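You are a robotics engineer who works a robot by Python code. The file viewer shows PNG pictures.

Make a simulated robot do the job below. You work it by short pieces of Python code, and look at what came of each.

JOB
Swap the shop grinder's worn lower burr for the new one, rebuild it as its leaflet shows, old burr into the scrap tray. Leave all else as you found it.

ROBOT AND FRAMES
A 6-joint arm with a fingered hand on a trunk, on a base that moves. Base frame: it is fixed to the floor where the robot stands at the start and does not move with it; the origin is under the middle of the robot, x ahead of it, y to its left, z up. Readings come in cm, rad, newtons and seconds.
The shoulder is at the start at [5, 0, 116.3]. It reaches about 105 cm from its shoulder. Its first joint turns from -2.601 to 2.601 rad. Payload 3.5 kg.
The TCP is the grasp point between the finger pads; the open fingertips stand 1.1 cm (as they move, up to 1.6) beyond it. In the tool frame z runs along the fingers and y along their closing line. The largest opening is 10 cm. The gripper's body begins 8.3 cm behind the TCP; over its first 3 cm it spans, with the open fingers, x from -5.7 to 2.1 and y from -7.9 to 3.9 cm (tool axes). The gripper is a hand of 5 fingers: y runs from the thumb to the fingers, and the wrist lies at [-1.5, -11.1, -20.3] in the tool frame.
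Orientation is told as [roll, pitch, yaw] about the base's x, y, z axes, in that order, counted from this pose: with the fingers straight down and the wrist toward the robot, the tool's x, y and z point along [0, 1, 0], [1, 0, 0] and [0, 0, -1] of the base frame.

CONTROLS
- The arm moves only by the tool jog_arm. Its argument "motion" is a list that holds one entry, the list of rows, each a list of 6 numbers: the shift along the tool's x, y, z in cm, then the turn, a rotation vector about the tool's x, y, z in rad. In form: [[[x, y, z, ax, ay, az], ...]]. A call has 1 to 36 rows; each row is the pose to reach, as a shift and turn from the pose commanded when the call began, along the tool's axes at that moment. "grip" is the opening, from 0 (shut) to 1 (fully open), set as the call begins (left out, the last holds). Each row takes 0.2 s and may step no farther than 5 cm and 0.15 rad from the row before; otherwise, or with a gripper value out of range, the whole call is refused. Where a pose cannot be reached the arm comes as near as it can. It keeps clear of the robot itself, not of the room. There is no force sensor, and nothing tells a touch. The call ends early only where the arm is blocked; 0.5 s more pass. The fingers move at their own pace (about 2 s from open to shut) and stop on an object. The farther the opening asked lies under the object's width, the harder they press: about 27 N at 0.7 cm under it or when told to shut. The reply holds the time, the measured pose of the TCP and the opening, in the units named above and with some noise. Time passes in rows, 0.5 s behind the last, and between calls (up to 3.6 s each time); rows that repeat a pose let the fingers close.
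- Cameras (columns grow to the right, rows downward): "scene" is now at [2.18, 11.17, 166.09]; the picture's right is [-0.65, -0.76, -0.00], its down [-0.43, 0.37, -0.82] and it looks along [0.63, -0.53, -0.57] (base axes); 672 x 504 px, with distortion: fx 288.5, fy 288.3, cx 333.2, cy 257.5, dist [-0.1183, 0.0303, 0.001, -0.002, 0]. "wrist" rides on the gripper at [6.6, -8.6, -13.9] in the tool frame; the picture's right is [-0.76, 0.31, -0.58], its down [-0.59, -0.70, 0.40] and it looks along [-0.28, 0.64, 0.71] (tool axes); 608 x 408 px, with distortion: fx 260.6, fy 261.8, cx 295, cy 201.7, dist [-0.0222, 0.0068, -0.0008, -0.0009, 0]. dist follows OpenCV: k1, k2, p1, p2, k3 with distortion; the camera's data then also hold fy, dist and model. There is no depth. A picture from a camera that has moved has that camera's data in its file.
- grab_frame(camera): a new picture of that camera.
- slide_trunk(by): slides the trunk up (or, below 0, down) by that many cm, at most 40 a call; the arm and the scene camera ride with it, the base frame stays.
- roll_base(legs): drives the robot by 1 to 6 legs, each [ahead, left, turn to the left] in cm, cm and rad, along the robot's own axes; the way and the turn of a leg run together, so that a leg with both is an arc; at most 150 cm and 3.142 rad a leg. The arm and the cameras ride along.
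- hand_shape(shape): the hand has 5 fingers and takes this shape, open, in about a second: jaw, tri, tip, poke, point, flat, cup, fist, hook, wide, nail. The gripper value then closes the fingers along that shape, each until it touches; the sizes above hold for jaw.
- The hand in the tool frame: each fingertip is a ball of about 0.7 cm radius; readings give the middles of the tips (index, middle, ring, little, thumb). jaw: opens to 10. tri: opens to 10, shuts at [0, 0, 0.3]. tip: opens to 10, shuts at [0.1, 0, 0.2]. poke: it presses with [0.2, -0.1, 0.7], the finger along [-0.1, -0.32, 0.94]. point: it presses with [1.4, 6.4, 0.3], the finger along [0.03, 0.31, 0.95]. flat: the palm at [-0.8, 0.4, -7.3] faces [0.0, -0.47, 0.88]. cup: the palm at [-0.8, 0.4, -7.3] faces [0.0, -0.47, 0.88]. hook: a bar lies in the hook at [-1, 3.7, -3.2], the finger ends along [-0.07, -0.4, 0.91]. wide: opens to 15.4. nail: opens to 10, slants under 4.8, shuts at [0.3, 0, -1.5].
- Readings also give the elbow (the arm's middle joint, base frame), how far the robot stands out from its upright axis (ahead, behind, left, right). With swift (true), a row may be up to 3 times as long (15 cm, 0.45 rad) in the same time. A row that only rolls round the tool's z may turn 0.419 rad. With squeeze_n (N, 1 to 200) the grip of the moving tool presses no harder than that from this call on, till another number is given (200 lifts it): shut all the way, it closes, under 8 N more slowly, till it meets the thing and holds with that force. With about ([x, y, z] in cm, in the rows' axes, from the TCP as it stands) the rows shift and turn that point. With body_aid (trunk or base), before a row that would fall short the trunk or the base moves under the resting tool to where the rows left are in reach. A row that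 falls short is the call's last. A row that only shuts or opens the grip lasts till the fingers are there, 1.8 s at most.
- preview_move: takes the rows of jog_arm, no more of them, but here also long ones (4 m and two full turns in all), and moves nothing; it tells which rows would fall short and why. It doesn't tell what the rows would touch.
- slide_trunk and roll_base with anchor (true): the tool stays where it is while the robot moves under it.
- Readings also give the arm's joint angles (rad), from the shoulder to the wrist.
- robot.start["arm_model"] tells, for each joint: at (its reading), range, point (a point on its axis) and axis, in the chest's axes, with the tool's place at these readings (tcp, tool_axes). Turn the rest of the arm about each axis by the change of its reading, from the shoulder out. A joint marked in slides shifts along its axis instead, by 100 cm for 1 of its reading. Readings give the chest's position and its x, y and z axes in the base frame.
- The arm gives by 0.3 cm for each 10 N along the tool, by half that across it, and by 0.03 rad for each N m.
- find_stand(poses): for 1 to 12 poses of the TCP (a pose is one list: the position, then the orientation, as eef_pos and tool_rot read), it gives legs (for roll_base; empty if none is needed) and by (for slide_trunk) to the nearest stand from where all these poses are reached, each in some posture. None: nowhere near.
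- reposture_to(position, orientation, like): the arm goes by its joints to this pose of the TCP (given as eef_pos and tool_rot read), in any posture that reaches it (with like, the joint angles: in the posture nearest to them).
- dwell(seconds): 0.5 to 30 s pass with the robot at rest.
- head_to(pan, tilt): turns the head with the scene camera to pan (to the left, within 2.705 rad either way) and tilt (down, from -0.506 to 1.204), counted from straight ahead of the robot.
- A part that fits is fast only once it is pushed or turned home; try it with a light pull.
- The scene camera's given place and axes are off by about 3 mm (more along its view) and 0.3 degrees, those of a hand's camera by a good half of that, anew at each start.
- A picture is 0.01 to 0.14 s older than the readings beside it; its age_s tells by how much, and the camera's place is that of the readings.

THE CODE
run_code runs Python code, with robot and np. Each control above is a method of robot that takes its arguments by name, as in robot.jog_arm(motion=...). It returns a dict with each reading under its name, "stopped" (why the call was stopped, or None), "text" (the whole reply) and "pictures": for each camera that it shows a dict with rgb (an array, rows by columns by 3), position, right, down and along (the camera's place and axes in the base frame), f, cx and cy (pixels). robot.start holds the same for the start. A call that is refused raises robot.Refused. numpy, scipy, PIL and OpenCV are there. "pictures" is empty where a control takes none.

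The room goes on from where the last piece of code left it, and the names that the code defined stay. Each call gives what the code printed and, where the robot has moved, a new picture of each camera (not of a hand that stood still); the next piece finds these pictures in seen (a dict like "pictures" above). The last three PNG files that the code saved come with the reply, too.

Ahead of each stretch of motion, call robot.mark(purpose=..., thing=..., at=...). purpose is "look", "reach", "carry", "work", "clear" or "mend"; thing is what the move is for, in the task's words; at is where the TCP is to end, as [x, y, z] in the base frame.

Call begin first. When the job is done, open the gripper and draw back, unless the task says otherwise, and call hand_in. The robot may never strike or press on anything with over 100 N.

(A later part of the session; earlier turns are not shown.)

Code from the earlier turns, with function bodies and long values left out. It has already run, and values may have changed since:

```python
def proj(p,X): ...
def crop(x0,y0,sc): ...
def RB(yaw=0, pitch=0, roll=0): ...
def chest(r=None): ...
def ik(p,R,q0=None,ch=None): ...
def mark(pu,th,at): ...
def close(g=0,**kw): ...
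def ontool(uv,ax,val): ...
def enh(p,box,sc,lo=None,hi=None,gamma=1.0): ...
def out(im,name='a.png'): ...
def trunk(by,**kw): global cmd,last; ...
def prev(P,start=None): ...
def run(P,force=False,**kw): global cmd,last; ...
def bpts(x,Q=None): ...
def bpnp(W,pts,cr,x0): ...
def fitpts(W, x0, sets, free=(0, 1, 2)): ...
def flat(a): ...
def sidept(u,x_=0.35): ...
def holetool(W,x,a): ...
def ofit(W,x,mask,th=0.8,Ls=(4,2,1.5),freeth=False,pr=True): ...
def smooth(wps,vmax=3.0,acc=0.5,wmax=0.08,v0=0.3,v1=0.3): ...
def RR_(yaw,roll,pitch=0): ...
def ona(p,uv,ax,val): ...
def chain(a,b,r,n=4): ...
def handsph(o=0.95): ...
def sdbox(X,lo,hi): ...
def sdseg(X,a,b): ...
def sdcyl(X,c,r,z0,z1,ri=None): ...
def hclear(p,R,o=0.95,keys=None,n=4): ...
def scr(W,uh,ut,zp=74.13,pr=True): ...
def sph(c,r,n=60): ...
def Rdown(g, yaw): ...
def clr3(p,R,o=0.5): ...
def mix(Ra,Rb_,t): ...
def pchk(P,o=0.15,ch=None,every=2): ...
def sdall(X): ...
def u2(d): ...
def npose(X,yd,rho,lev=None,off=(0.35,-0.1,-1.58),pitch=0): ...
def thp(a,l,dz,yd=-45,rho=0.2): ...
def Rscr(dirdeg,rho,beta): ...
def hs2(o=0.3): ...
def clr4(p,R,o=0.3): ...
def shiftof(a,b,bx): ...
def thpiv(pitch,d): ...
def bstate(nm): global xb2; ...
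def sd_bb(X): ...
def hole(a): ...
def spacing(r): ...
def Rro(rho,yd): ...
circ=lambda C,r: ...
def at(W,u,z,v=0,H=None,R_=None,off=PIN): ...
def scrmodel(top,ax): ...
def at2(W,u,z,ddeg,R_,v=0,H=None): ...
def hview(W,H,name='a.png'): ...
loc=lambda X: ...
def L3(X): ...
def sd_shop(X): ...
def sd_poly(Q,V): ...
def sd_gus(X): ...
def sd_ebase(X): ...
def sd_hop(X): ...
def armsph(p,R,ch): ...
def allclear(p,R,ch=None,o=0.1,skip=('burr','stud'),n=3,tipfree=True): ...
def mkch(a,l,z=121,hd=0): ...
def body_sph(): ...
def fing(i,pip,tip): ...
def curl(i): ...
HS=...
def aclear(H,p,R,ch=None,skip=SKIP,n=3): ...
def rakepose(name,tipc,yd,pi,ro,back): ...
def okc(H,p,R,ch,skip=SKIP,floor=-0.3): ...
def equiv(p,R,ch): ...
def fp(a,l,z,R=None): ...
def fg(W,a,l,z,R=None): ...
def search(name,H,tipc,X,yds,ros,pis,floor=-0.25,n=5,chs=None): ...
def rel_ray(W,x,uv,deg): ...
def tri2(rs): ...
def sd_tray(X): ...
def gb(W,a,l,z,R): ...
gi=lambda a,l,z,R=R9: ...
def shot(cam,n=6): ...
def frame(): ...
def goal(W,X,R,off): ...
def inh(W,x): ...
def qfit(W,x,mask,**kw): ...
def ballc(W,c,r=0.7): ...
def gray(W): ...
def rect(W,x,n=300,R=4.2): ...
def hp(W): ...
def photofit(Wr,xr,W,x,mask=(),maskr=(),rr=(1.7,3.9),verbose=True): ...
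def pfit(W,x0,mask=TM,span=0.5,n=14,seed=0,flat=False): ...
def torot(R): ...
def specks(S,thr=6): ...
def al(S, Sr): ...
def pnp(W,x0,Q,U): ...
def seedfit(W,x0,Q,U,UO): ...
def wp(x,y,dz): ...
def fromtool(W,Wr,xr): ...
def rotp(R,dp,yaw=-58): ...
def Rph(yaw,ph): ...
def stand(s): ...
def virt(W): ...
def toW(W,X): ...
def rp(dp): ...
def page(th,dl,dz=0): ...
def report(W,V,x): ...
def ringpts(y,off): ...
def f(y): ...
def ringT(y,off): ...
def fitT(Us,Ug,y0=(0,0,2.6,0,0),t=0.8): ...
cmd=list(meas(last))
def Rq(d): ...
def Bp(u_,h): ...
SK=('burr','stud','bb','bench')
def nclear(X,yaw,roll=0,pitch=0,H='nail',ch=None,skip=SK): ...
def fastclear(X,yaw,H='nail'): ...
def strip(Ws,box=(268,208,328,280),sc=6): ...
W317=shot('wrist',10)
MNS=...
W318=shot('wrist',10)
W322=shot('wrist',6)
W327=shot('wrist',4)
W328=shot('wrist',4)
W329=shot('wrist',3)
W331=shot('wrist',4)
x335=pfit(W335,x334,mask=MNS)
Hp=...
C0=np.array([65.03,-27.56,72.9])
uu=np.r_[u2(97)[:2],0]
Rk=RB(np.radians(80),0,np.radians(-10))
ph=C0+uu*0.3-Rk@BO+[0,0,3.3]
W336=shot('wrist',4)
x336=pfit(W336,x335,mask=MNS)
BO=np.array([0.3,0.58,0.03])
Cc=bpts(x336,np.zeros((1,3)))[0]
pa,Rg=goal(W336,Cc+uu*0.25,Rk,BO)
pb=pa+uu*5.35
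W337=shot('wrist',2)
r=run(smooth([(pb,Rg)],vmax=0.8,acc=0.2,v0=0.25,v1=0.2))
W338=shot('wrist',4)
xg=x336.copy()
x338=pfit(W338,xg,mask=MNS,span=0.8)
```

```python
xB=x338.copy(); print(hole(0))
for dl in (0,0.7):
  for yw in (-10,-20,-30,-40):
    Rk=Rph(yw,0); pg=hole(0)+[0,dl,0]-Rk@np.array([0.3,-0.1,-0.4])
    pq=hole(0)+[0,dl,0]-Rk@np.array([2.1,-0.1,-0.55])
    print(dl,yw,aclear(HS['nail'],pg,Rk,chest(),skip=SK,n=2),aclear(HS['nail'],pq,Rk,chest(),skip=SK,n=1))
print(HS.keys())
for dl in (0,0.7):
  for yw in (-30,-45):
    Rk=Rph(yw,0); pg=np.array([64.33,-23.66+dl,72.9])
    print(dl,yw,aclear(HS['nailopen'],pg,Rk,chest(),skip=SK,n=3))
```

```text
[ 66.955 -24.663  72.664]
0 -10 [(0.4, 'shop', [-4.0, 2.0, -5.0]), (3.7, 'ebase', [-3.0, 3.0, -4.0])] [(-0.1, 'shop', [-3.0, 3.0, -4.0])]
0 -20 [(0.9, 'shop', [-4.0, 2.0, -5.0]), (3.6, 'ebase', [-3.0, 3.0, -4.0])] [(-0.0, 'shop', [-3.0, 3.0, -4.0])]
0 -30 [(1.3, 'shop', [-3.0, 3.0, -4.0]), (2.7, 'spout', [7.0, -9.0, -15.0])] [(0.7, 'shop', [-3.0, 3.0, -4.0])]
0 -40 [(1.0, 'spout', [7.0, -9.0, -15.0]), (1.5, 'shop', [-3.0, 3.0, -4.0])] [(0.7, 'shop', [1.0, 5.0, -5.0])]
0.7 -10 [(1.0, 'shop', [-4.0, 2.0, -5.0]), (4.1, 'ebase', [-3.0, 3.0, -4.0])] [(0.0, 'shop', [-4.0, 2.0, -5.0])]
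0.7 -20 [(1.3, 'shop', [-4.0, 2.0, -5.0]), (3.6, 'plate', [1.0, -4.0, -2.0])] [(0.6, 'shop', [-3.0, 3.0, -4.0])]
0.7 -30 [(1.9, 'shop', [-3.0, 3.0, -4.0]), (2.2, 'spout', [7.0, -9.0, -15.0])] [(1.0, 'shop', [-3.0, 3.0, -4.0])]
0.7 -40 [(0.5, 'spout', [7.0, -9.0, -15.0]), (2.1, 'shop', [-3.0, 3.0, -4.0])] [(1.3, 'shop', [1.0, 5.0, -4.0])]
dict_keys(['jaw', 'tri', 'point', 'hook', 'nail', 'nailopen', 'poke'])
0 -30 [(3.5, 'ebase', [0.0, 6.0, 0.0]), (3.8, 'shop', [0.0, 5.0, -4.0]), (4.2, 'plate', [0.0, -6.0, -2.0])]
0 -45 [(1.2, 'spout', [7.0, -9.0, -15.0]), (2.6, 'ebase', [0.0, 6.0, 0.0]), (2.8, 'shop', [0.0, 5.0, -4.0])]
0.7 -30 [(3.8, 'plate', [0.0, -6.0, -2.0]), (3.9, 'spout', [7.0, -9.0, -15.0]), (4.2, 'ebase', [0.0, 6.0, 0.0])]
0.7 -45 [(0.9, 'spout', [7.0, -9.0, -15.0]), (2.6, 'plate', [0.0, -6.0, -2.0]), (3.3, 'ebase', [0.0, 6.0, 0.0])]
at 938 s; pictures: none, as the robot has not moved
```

```python
pp=cmd[0].copy(); RR=cmd[1].copy()
wps=[(pp-uu*0.5+[0,0,1.5],RR),(pp+[-1.2,-2.0,4.5],Rph(75,0)),((60,-38,79),Rph(45,0)),((54,-54,78),Rph(15,0)),((44,-70,72),Rph(-5,0)),((37.9,-80.4,66),Rph(-7,0))]
P=smooth(wps,vmax=4.5,acc=0.7,wmax=0.13,v0=0.5,v1=0.6)
print(len(P)); q=None
for p,Rr in P[::2]:
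    q,bad=ik(p,Rr,q); print(p.round(1),bad,aclear(HS['poke'],p,Rr,chest(),skip=('burr','stud','bb'),n=2))
print(prev(P)[0])
```

```text
23
[ 64.6 -22.9  73.6] [] [(0.8, 'bench', [0.0, 0.0, 0.0]), (1.9, 'plate', [1.0, 5.0, -4.0])]
[ 64.3 -23.7  75.8] [] [(3.0, 'bench', [0.0, 0.0, 0.0]), (4.3, 'plate', [1.0, 5.0, -4.0])]
[ 62.9 -25.8  77.7] [] [(4.3, 'shop', [-4.0, 1.0, -2.0]), (4.9, 'bench', [0.0, 0.0, 0.0])]
[ 61.4 -32.   78.7] [] [(4.5, 'shop', [-4.0, 1.0, -2.0]), (5.9, 'bench', [0.0, 0.0, 0.0])]
[ 59.6 -39.2  79. ] [] [(6.2, 'bench', [0.0, 0.0, 0.0]), (8.1, 'shop', [1.0, 5.0, -4.0])]
[ 56.9 -47.1  78.6] [] [(6.6, 'bench', [0.0, 0.0, 0.0]), (7.6, 'ring', [-4.0, 1.0, -2.0])]
[ 53.7 -54.6  77.9] [] [(7.5, 'ring', [-3.0, 1.0, -2.0]), (7.6, 'bench', [-3.0, 1.0, -2.0])]
[ 49.4 -61.8  75.8] [] [(8.4, 'bench', [1.0, 5.0, -4.0]), (8.6, 'carrier', [1.0, 5.0, -4.0])]
[ 44.9 -68.6  72.7] [] [(10.0, 'bench', [1.0, 5.0, -4.0]), (10.0, 'carrier', [1.0, 5.0, -4.0])]
[ 41.2 -74.6  69.6] [] [(12.8, 'bench', [1.0, 5.0, -4.0]), (14.5, 'carrier', [1.0, 5.0, -4.0])]
[ 39.  -78.5  67.2] [] [(15.0, 'bench', [1.0, 5.0, -4.0]), (18.2, 'carrier', [1.0, 5.0, -4.0])]
[ 37.9 -80.4  66. ] [] [(16.1, 'bench', [1.0, 5.0, -4.0]), (20.1, 'carrier', [1.0, 5.0, -5.0])]
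True
at 938 s; pictures: scene, wrist
```

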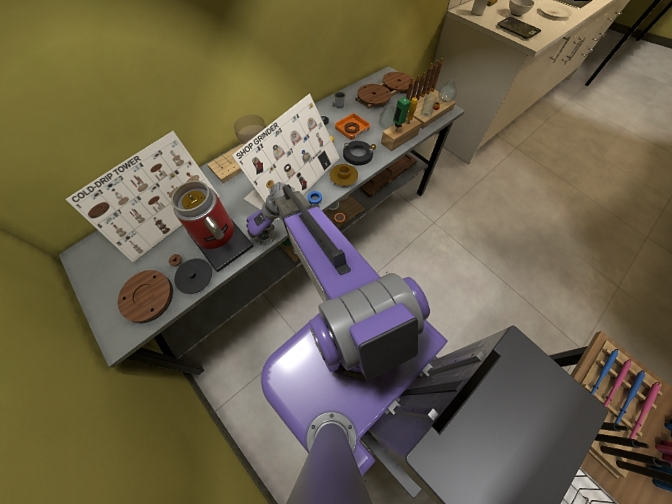

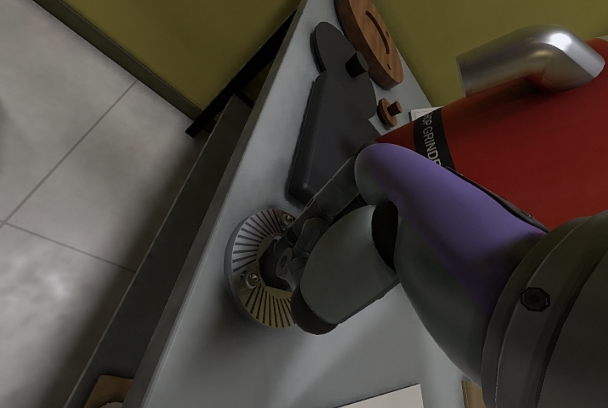

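```python
mark('mend','screw on the floor',(37.9,-80.4,6))
r=run(P)
r=robot.hand_shape(shape='nail'); last=r
S216=shot('scene',8)
r=trunk(-40); r=trunk(-20)
W339=shot('wrist',6)
print(proj(W339,(37.6,-80.8,0.4)))
out(enh(S216,(235,190,315,260),12,gamma=0.9),'b.png')
out(enh(W339,(180,200,330,350),6,gamma=0.8),'a.png')
```

```text
t 942.9 pos [ 37.78 -80.39  66.01] err [-0.12  0.01  0.01] rerr [ 3.  2. -3.] gap 0.0 q [1.33, 1.087, 0.0, 0.251, 0.745, -0.965, -1.585]
trunk None [-0.57, -18.91, 80.68] [ 37.655 -80.532  26.14 ] [-0.245 -0.132  0.14 ]
trunk None [-0.51, -18.9, 60.34] [ 37.791 -80.533   6.17 ] [-0.109 -0.133  0.17 ]
[251.336 272.765]
at 952 s; pictures: scene, wrist, b.png, a.png
```

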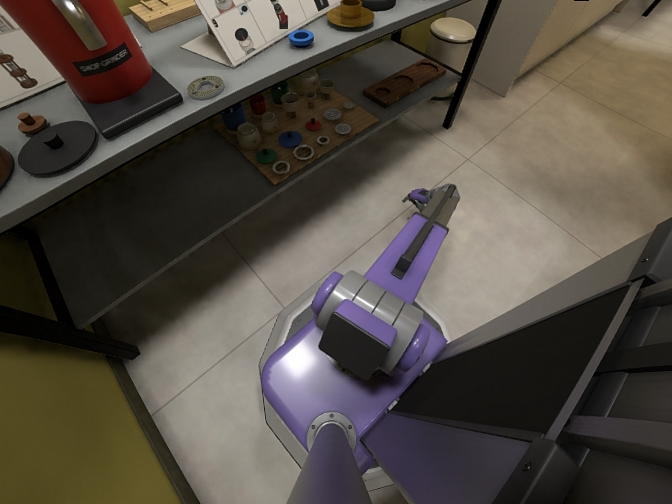

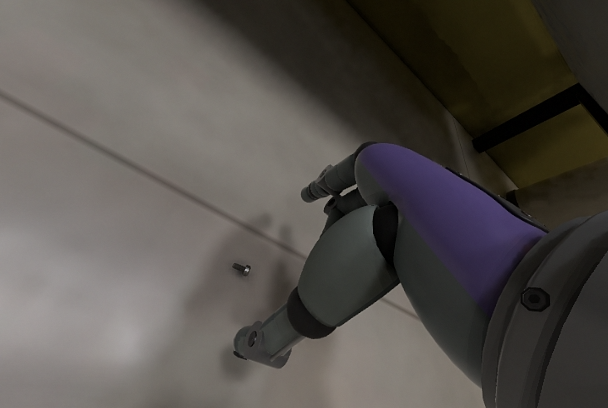

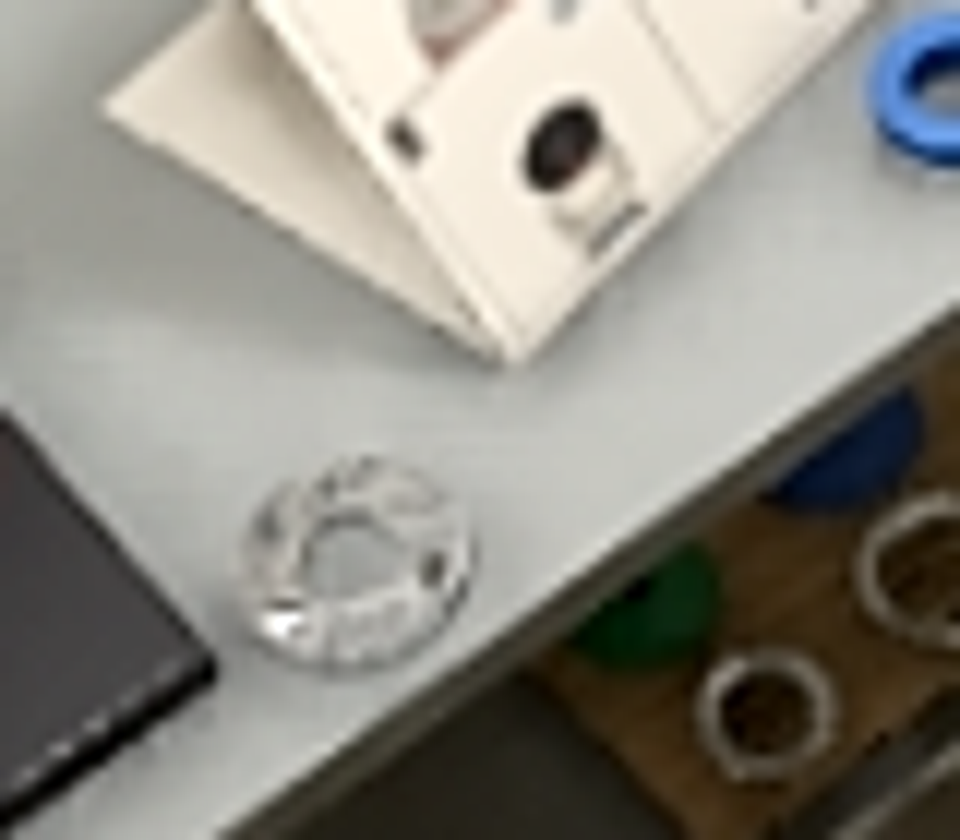

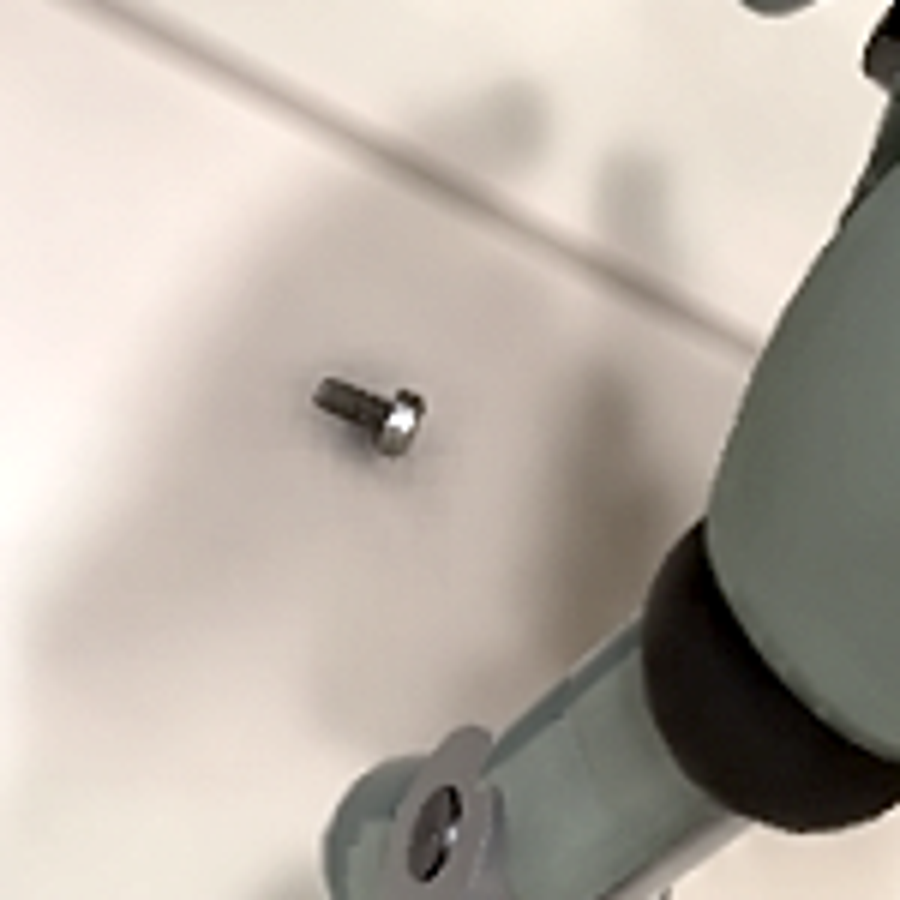

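```python
c=crop(180,200,6)
Hd,Tp=scr(W339,c(401,423),c(322,393),0.0)
d=(Tp-Hd); d[2]=0; d/=np.linalg.norm(d); ang=np.degrees(np.arctan2(d[1],d[0]))
ap=Hd+1.9*d; ap[2]=0
yw=ang-90-6; Rk=Rph(yw,0); APX2=np.array([1.55,-0.1,-0.72])
pk,Rk2=goal(W339,ap,Rk,APX2); print(yw,pk)
mark('reach','screw',pk)
r=run(smooth([((pk[0],pk[1],1.5),Rk2)],vmax=1.0,wmax=0.05),grip=0.25)
W340=shot('wrist',8)
out(enh(W340,(250,200,330,300),10,gamma=0.8),'a.png')
print(proj(W340,Hd),proj(W340,Tp))
```

```text
head [ 37.623 -80.3     0.42 ] tip [ 37.616 -79.174   0.2  ] len 1.15 dir 90.0 | tool [ 0.163 -0.235  5.847] [ 1.279 -0.381  6.073]
-5.646892968578214 [ 37.604 -79.83   -0.985]
t 953.9 pos [ 37.635 -79.797   1.57 ] err [0.031 0.033 0.07 ] rerr [ 0.  3. -2.] gap 2.95 q [1.332, 1.03, 0.0, 0.269, 0.775, -0.934, -1.663]
[283.843 255.98 ] [269.213 249.55 ]
at 954 s; pictures: scene, wrist, a.png
```

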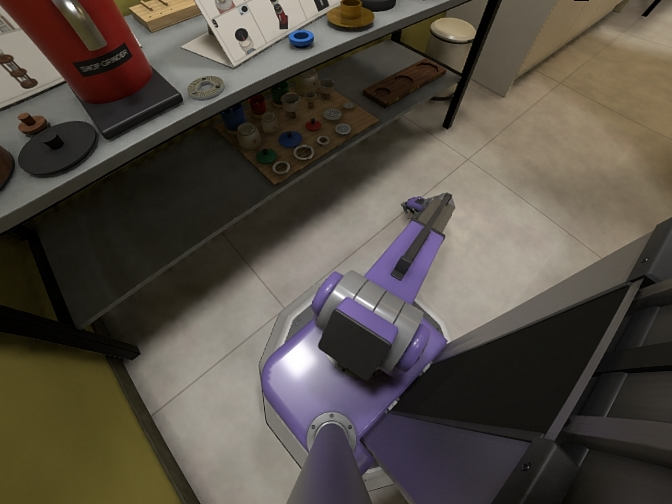

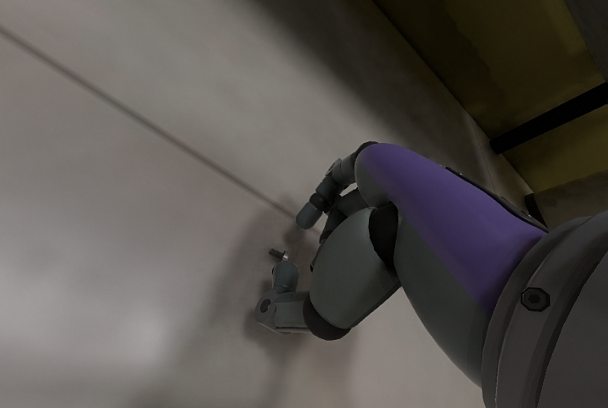

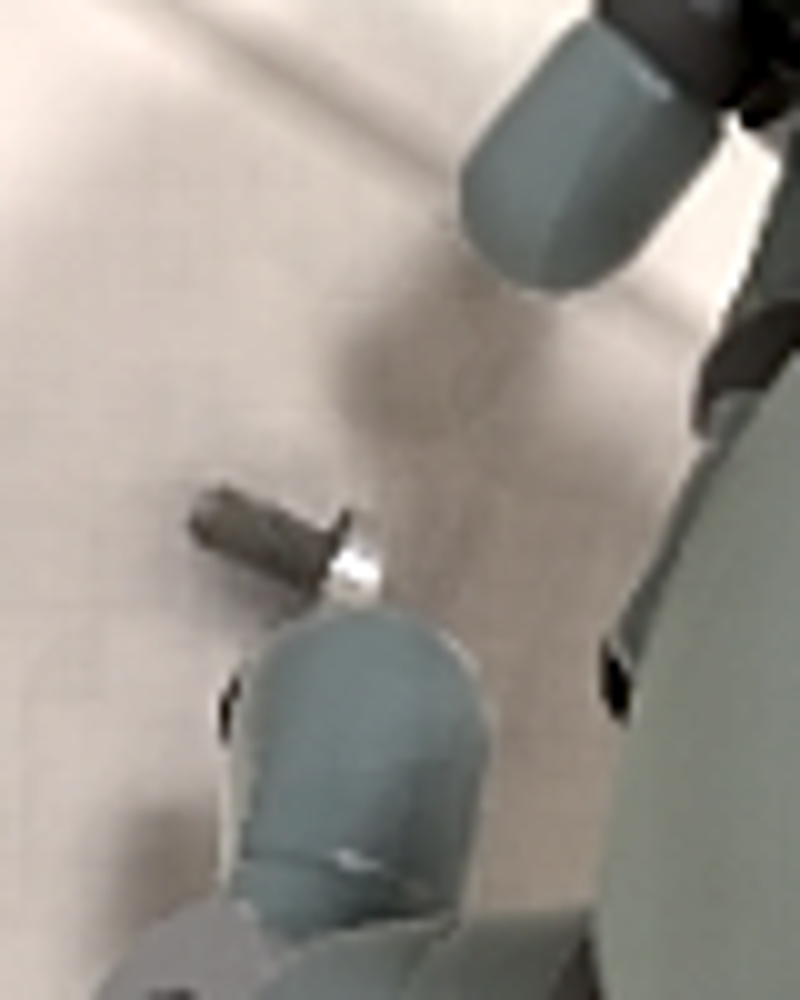

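```python
c=crop(250,200,10)
Hd,Tp=scr(W340,c(350,578),c(208,515),0.0)
d=(Tp-Hd); d[2]=0; d/=np.linalg.norm(d); ap=Hd+1.9*d; ap[2]=0
pk,Rk2=goal(W340,ap,Rk,APX2); print(pk, Rk.T@(Hd-ap)+APX2)
r=run(smooth([((pk[0],pk[1],0.4),Rk2),((pk[0],pk[1],-0.8),Rk2)],vmax=0.7,wmax=0.06))
W341=shot('wrist',4)
out(np.hstack([enh(W,(265,210,325,280),10,gamma=0.8) for W in (W327,W341)]),'a.png')
```

```text
head [ 37.558 -80.379   0.42 ] tip [ 37.56  -79.287   0.2  ] len 1.11 dir 90.0 | tool [-0.459  0.034  1.215] [ 0.629 -0.07   1.43 ]
[ 37.539 -79.947  -0.853] [-0.341  0.084 -1.14 ]
t 955.1 pos [ 37.55  -80.072  -0.52 ] err [ 0.011 -0.125  0.28 ] rerr [ 4.  0. -1.] gap 2.59 q [1.337, 1.007, 0.0, 0.283, 0.794, -0.927, -1.686]
at 955 s; pictures: scene, wrist, a.png
```

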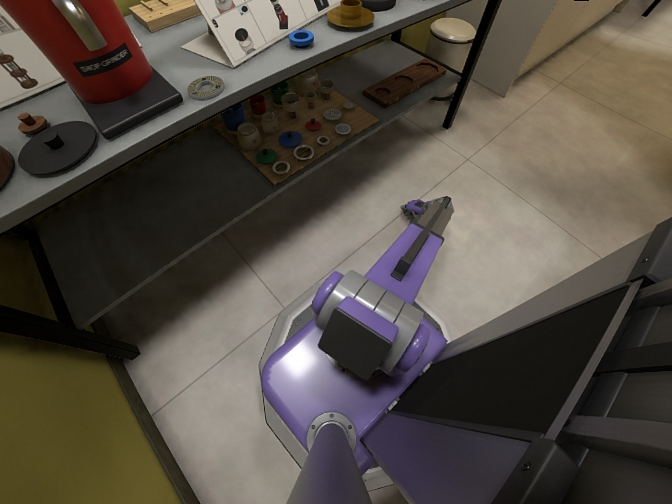

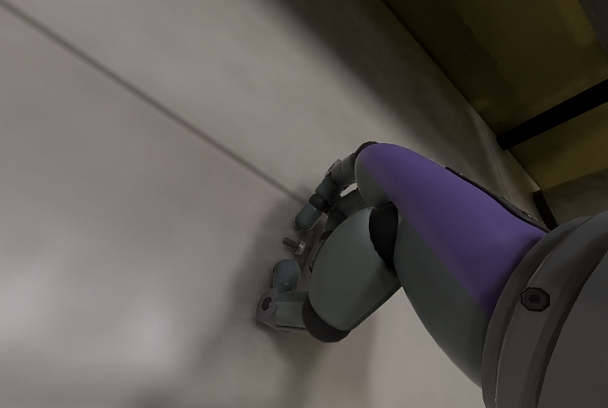

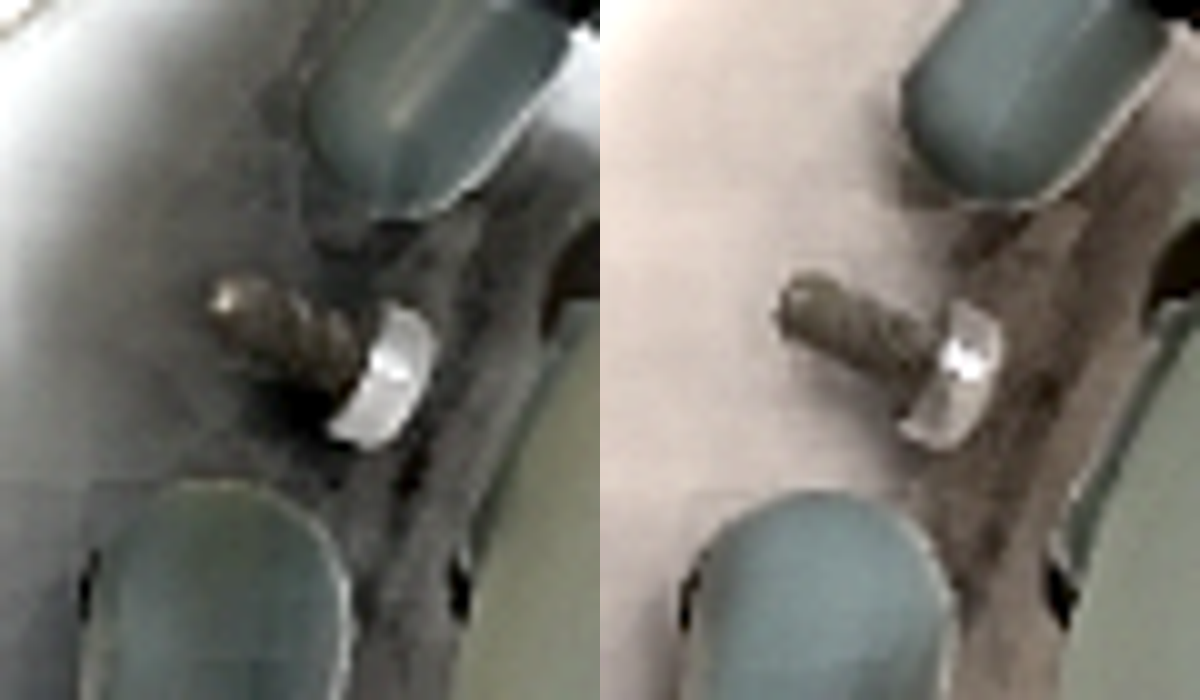

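```python
print(ontool((265+35.2,210+37.8),2,-1.14),ontool((265+20.3,210+30.3),2,-0.92))
pn=cmd[0]+cmd[1]@np.array([0.17,-0.1,-0.1]); RR=cmd[1].copy()
r=run([(pn,RR)]*9,grip=0,squeeze_n=5); print(spacing(r),r['fingertips'])
W342=shot('wrist',4)
strip([W317,W322,W328,W342],box=(275,220,325,275),sc=7)
```

```text
[-0.137 -0.149 -1.14 ] [ 0.912 -0.199 -0.92 ]
t 957.3 pos [ 37.407 -79.906  -0.82 ] err [-0.049 -0.138 -0.119] rerr [ 4.  0. -2.] gap 0.0 q [1.339, 1.005, 0.0, 0.281, 0.794, -0.927, -1.688]
1.2809761902549166 [[0.55, 0.42, -1.67], [-0.91, -1.44, -3.71], [-2.38, -1.66, -4.51], [-3.18, -1.72, -5.3], [0.32, -0.84, -1.65]]
at 957 s; pictures: scene, wrist, a.png
```

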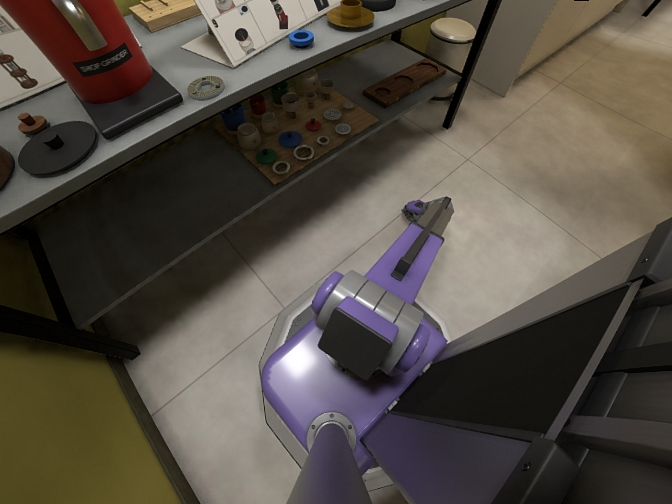

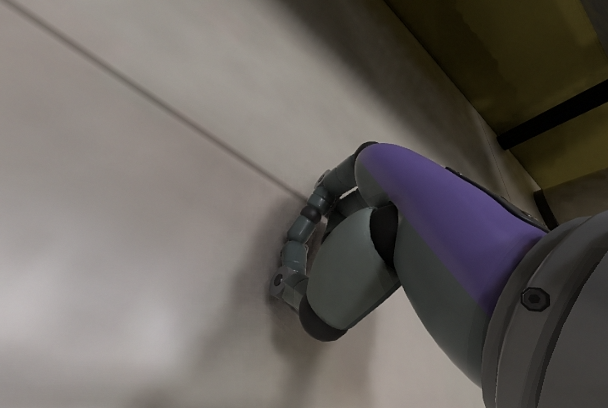

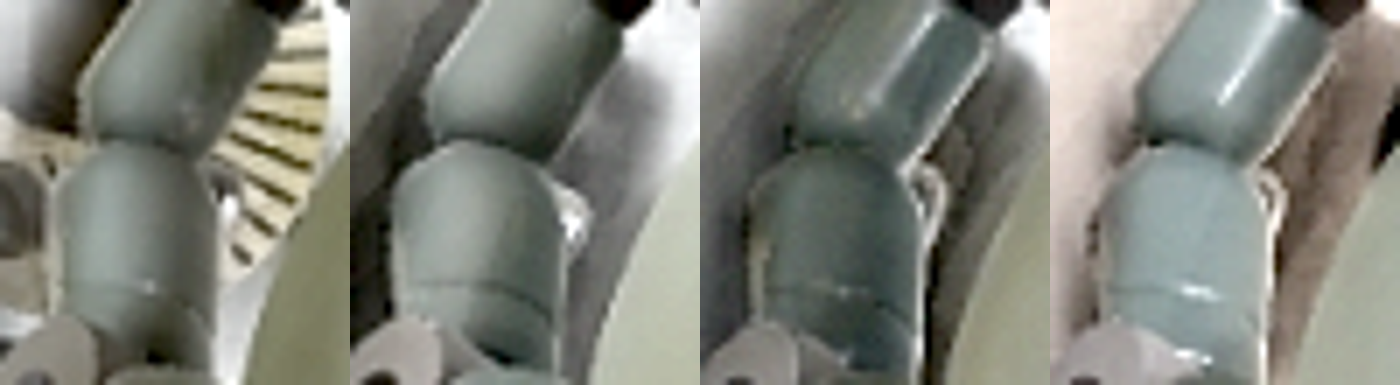

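```python
mark('carry','screw',hole(0)+[0,0,1])
pp=cmd[0].copy(); RR=cmd[1].copy()
r=run([(pp+[0,0,z],RR) for z in (0.3,0.9,1.6,2.4,3.2,3.8,4.1)]); print(spacing(r),r['fingertips'])
W343=shot('wrist',3)
strip([W317,W329,W342,W343],box=(275,220,325,275),sc=7)
```

```text
t 959.1 pos [ 37.293 -79.627   3.45 ] err [-0.163  0.141  0.051] rerr [ 3.  0. -2.] gap 0.0 q [1.337, 1.051, 0.0, 0.258, 0.77, -0.958, -1.648]
1.2809761902549166 [[0.55, 0.42, -1.67], [-0.79, -1.54, -4.31], [-2.29, -1.76, -5.04], [-3.23, -1.63, -5.94], [0.32, -0.84, -1.65]]
at 959 s; pictures: scene, wrist, a.png
```

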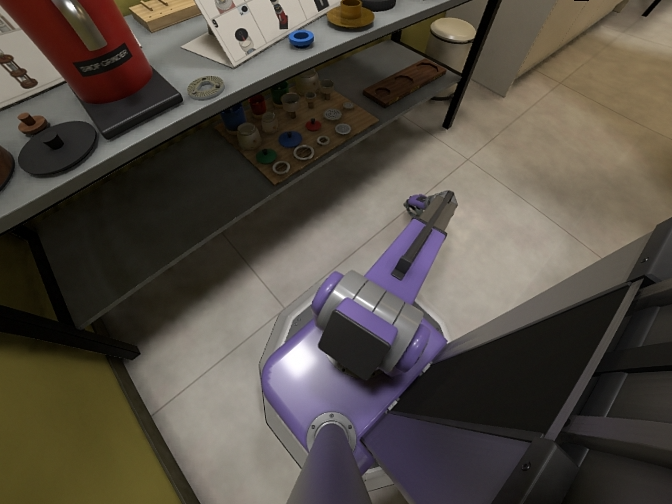

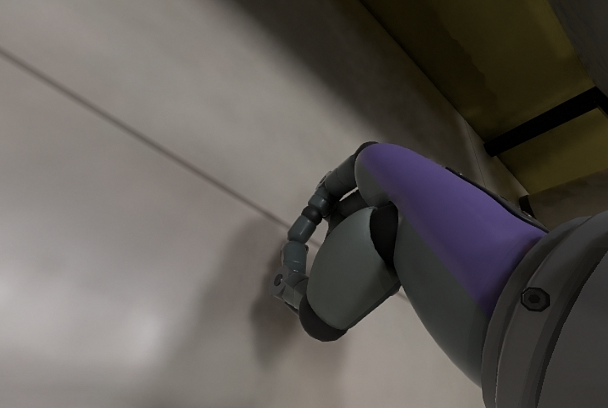

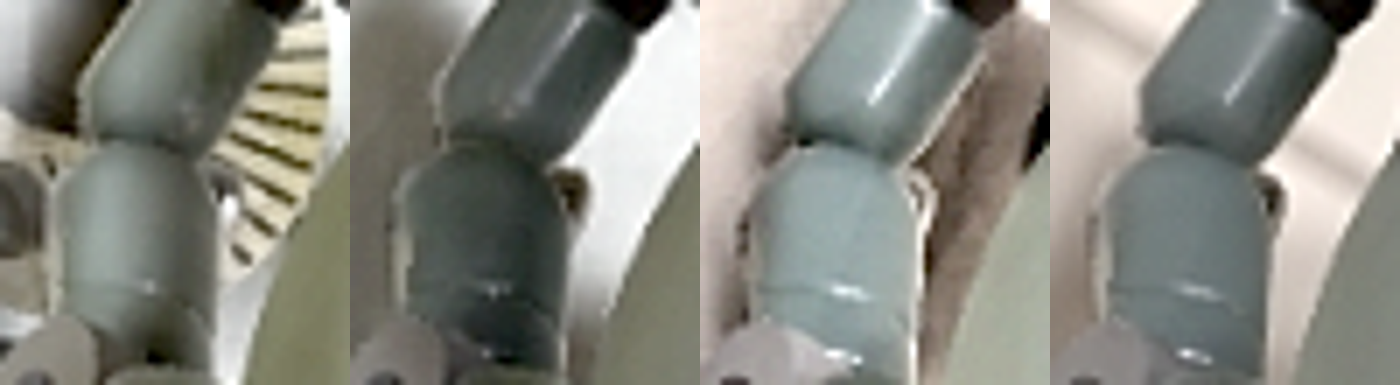

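```python
r=trunk(40); print(spacing(r)); W344=frame()
if spacing(r)>1.12:
    r=trunk(20); print(spacing(r))
W345=shot('wrist',3)
strip([W343,W344,W345],box=(275,220,325,275),sc=7)
Rk=Rph(-28,0); pg=hole(0)-Rk@np.array([0.3,-0.12,0.9])
wps=[((41,-74,71),Rph(-8,0)),((48,-63,76),Rph(-12,0)),((56.5,-50,77),Rph(-17,0)),((62,-37,76),Rph(-22,0)),((64.5,-28,75),Rph(-26,0)),(pg,Rk)]
P=smooth(wps,vmax=2.6,acc=0.25,wmax=0.03,v0=0.25,v1=0.25); print(len(P))
q=None
for p,Rr in P[::3]+P[-1:]:
    q,bad=ik(p,Rr,q); print(p.round(1),bad,aclear(HS['nail'],p,Rr,chest(),skip=('burr','stud','bb'),n=2))
```

```text
trunk None [-0.49, -18.94, 100.34] [ 37.413 -79.821  43.32 ] [-0.043 -0.053 -0.079]
1.2774192733789482
trunk None [-0.46, -18.88, 120.35] [ 37.52  -79.831  63.43 ] [ 0.065 -0.063  0.031]
1.2774192733789482
35
[ 37.6 -79.6  63.7] [] [(16.5, 'bench', [1.0, 5.0, -4.0]), (20.1, 'carrier', [1.0, 5.0, -7.0])]
[ 38.3 -78.4  65.8] [] [(15.7, 'bench', [1.0, 5.0, -4.0]), (18.8, 'carrier', [1.0, 5.0, -5.0])]
[ 39.9 -75.7  69.4] [] [(14.1, 'bench', [1.0, 5.0, -4.0]), (16.2, 'carrier', [1.0, 5.0, -4.0])]
[ 43.  -70.8  73.1] [] [(11.9, 'bench', [1.0, 5.0, -4.0]), (12.3, 'carrier', [1.0, 5.0, -4.0])]
[ 46.9 -64.7  75.7] [] [(9.4, 'carrier', [1.0, 5.0, -4.0]), (9.9, 'bench', [1.0, 5.0, -4.0])]
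[ 51.2 -58.4  76.6] [] [(7.8, 'ring', [1.0, 5.0, -4.0]), (8.0, 'bench', [1.0, 5.0, -4.0])]
[ 55.4 -52.   77. ] [] [(6.3, 'ring', [1.0, 5.0, -4.0]), (6.4, 'bench', [0.0, 2.0, -2.0])]
[ 58.9 -45.1  76.8] [] [(5.5, 'bench', [0.0, 2.0, -2.0]), (8.3, 'ring', [-3.0, 3.0, -4.0])]
[ 61.7 -38.   76.1] [] [(4.3, 'gus', [1.0, 5.0, -4.0]), (4.3, 'shop', [1.0, 5.0, -4.0])]
[ 63.4 -31.3  75.5] [] [(1.4, 'shop', [1.0, 5.0, -4.0]), (4.2, 'bench', [0.0, -2.0, -2.0])]
[ 65.1 -27.   74.7] [] [(0.9, 'shop', [1.0, 5.0, -4.0]), (3.4, 'bench', [0.0, -2.0, -2.0])]
[ 66.7 -25.2  73.7] [] [(1.4, 'shop', [-3.0, 3.0, -4.0]), (2.4, 'bench', [0.0, -2.0, -2.0])]
[ 66.9 -25.   73.6] [] [(1.4, 'shop', [-3.0, 3.0, -4.0]), (2.3, 'bench', [0.0, -2.0, -2.0])]
at 967 s; pictures: scene, wrist, a.png
```

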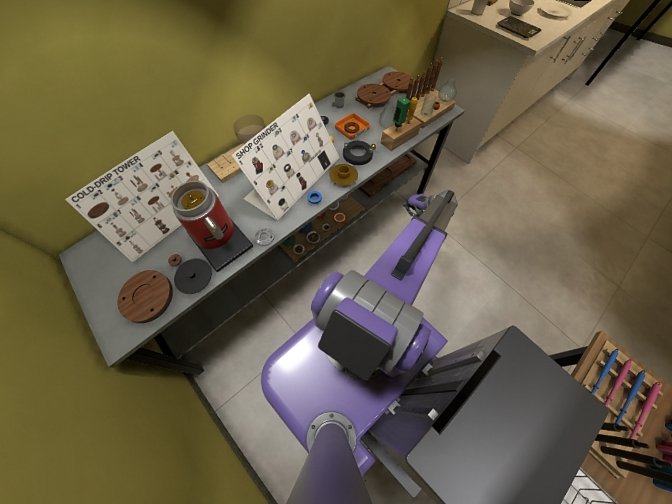

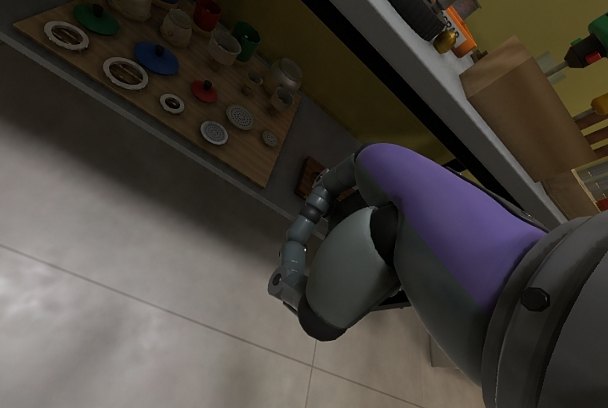

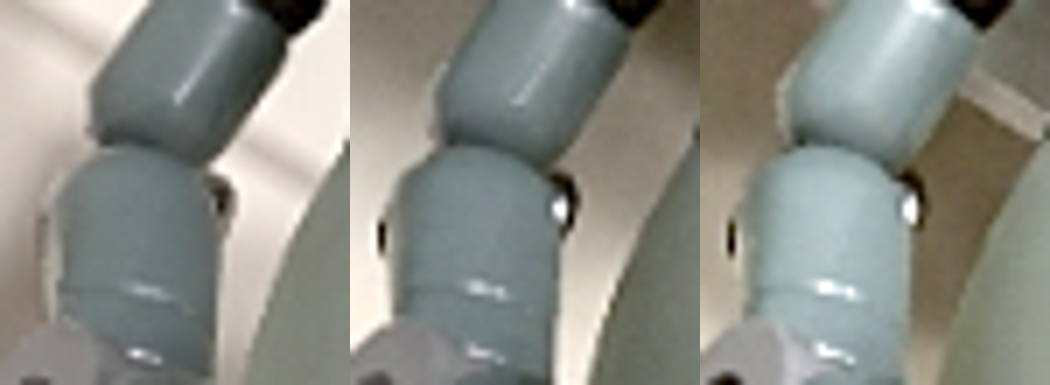

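```python
wps=[((41,-74,71),Rph(-8,0)),((48,-63,76),Rph(-12,0)),((56.5,-50,77),Rph(-17,0)),((61,-37,76),Rph(-22,0)),((62.6,-28.5,75.2),Rph(-26,0)),((64.6,-25.4,74.5),Rph(-28,0)),(pg,Rk)]
P=smooth(wps,vmax=2.7,acc=0.25,wmax=0.03,v0=0.25,v1=0.25); print(len(P))
print(min(aclear(HS['nail'],p,Rr,chest(),skip=SK,n=1)[0][0] for p,Rr in P))
r=run(P); print(spacing(r))
W346=shot('wrist',4)
x346=pfit(W346,xB,mask=MNS); print(holetool(W346,x346,0))
out(enh(W346,(200,170,350,320),7,gamma=0.8),'a.png')
```

```text
35
1.4
t 974.5 pos [ 66.951 -24.941  73.49 ] err [ 0.031  0.044 -0.074] rerr [2. 7. 4.] gap 0.0 q [0.087, 1.056, 0.0, 0.056, -0.515, -0.517, 0.799]
1.2452309022827854
pfit [ 64.45  -23.626  72.672] [  0.2  -0.5 -21.4] n 1300 rms 0.3 inh (array([ 0.05, -2.91,  1.12]), array([-0.008, -0.014, -1.   ]))
(array([ 0.364, -0.119,  1.08 ]), array([ 67.066, -24.653,  72.693]))
at 975 s; pictures: scene, wrist, a.png
```

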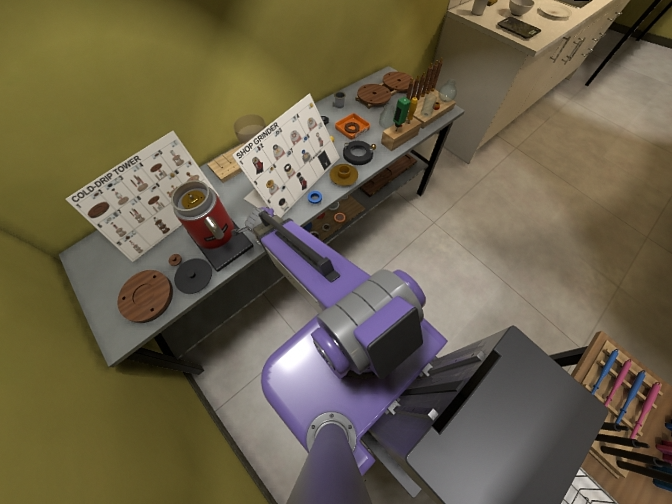

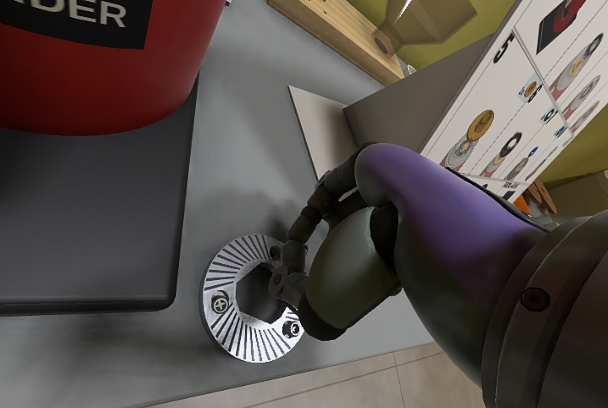

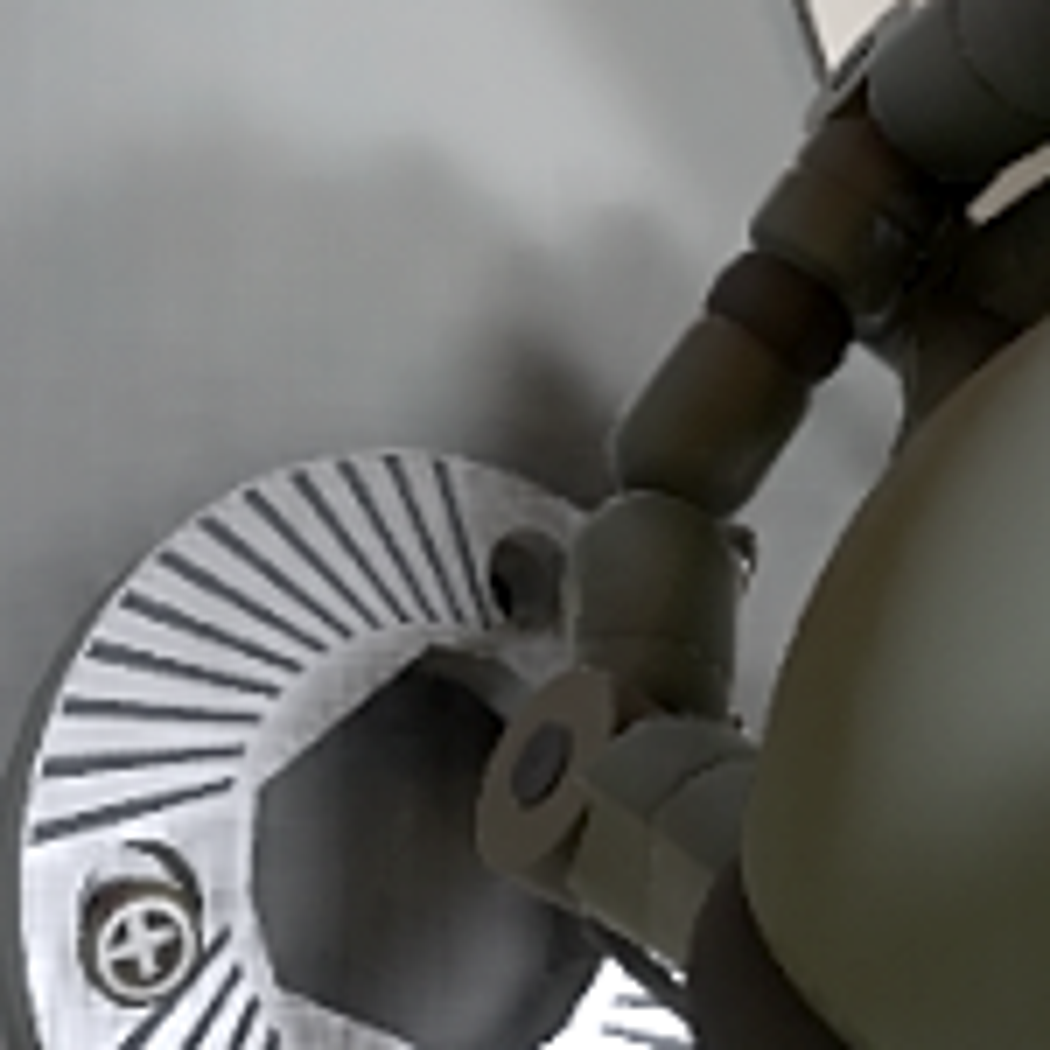

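```python
Ht,Hh=holetool(W346,x346,0)
pg,Rg=goal(W346,Hh,Rph(-28,0),[0.42,-0.14,-0.37])
r=run(smooth([(pg+[0,0,0.6],Rg),(pg+[0,0,0.03],Rg)],vmax=0.5,wmax=0.04)); print(spacing(r))
W347=shot('wrist',4)
x347=pfit(W347,x346,mask=MNS); print(holetool(W347,x347,0))
strip([W318,W331,W347],box=(270,220,325,275),sc=8)
```

```text
t 975.6 pos [ 66.907 -25.037  72.1  ] err [ 0.002  0.002 -0.045] rerr [ 6.  2. -2.] gap 0.0 q [0.086, 1.028, 0.0, 0.061, -0.559, -0.487, 0.857]
1.2452309022827854
pfit [ 64.463 -23.538  72.65 ] [  0.1  -0.4 -21.4] n 1300 rms 0.31 inh (array([ 0.12, -2.84, -0.31]), array([-0.002, -0.005, -1.   ]))
(array([ 0.455, -0.053, -0.321]), array([ 67.079, -24.564,  72.668]))
at 976 s; pictures: scene, wrist, a.png
```

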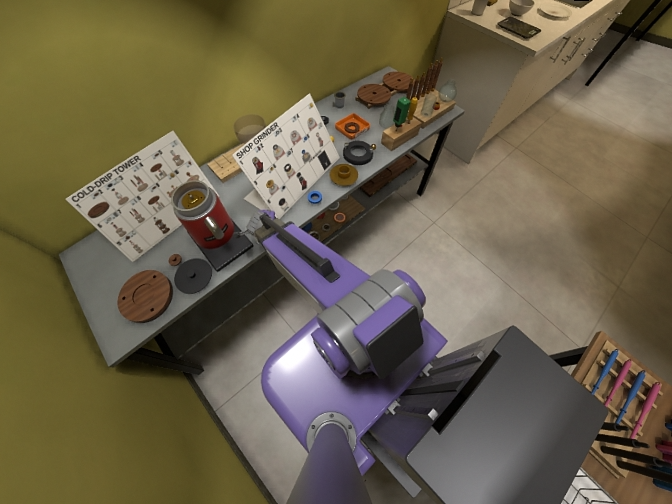

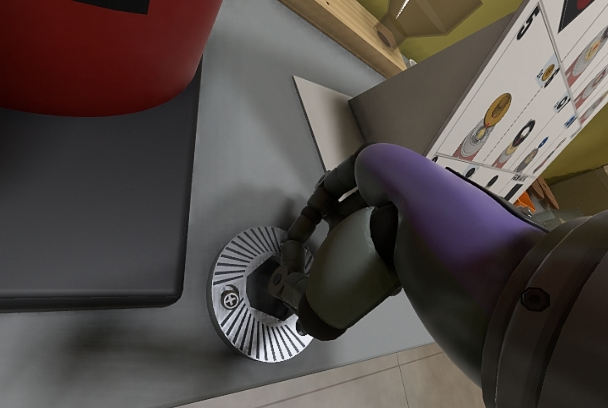

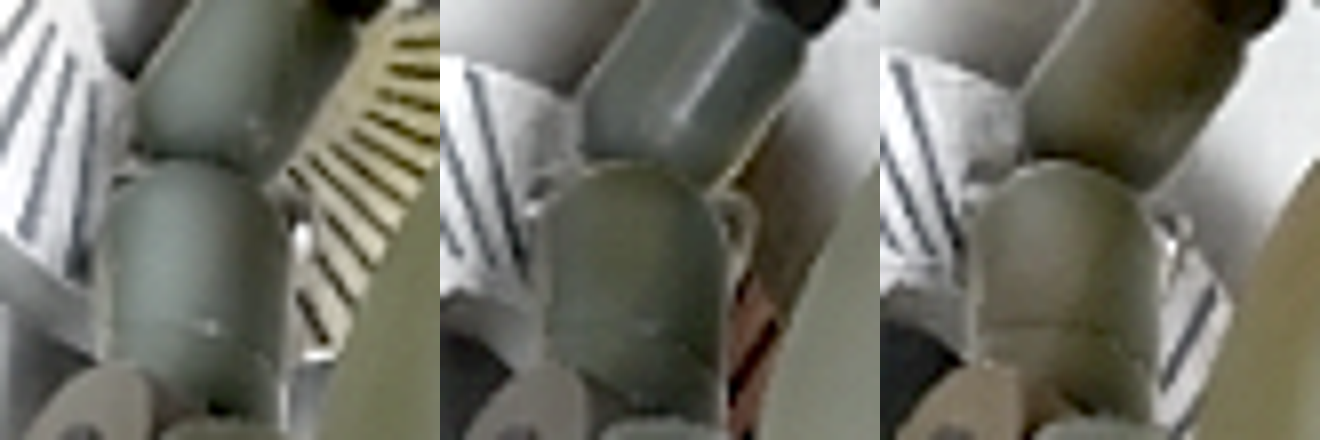

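```python
r=run([(cmd[0]+cmd[1]@np.array([0.04,0.09,0.05]),cmd[1].copy())])
r=close(0.14)
W348=shot('wrist',6)
out(enh(W348,(250,200,340,300),10,gamma=0.7),'a.png')
```

```text
t 976.3 pos [ 67.086 -24.974  72.26 ] err [0.083 0.073 0.165] rerr [ 6.  2. -2.] gap 0.0 q [0.086, 1.03, 0.0, 0.063, -0.559, -0.489, 0.857]
t 977.9 pos [ 67.084 -24.964  72.26 ] err [0.08  0.083 0.165] rerr [ 6.  2. -2.] gap 1.41 q [0.086, 1.03, 0.0, 0.063, -0.559, -0.489, 0.855]
tips [[0.34, 1.52, -1.36], [-0.87, -1.22, -3.42], [-2.36, -1.55, -4.27], [-3.31, -1.67, -5.2], [0.27, -1.44, -1.55]]
at 978 s; pictures: scene, wrist, a.png
```

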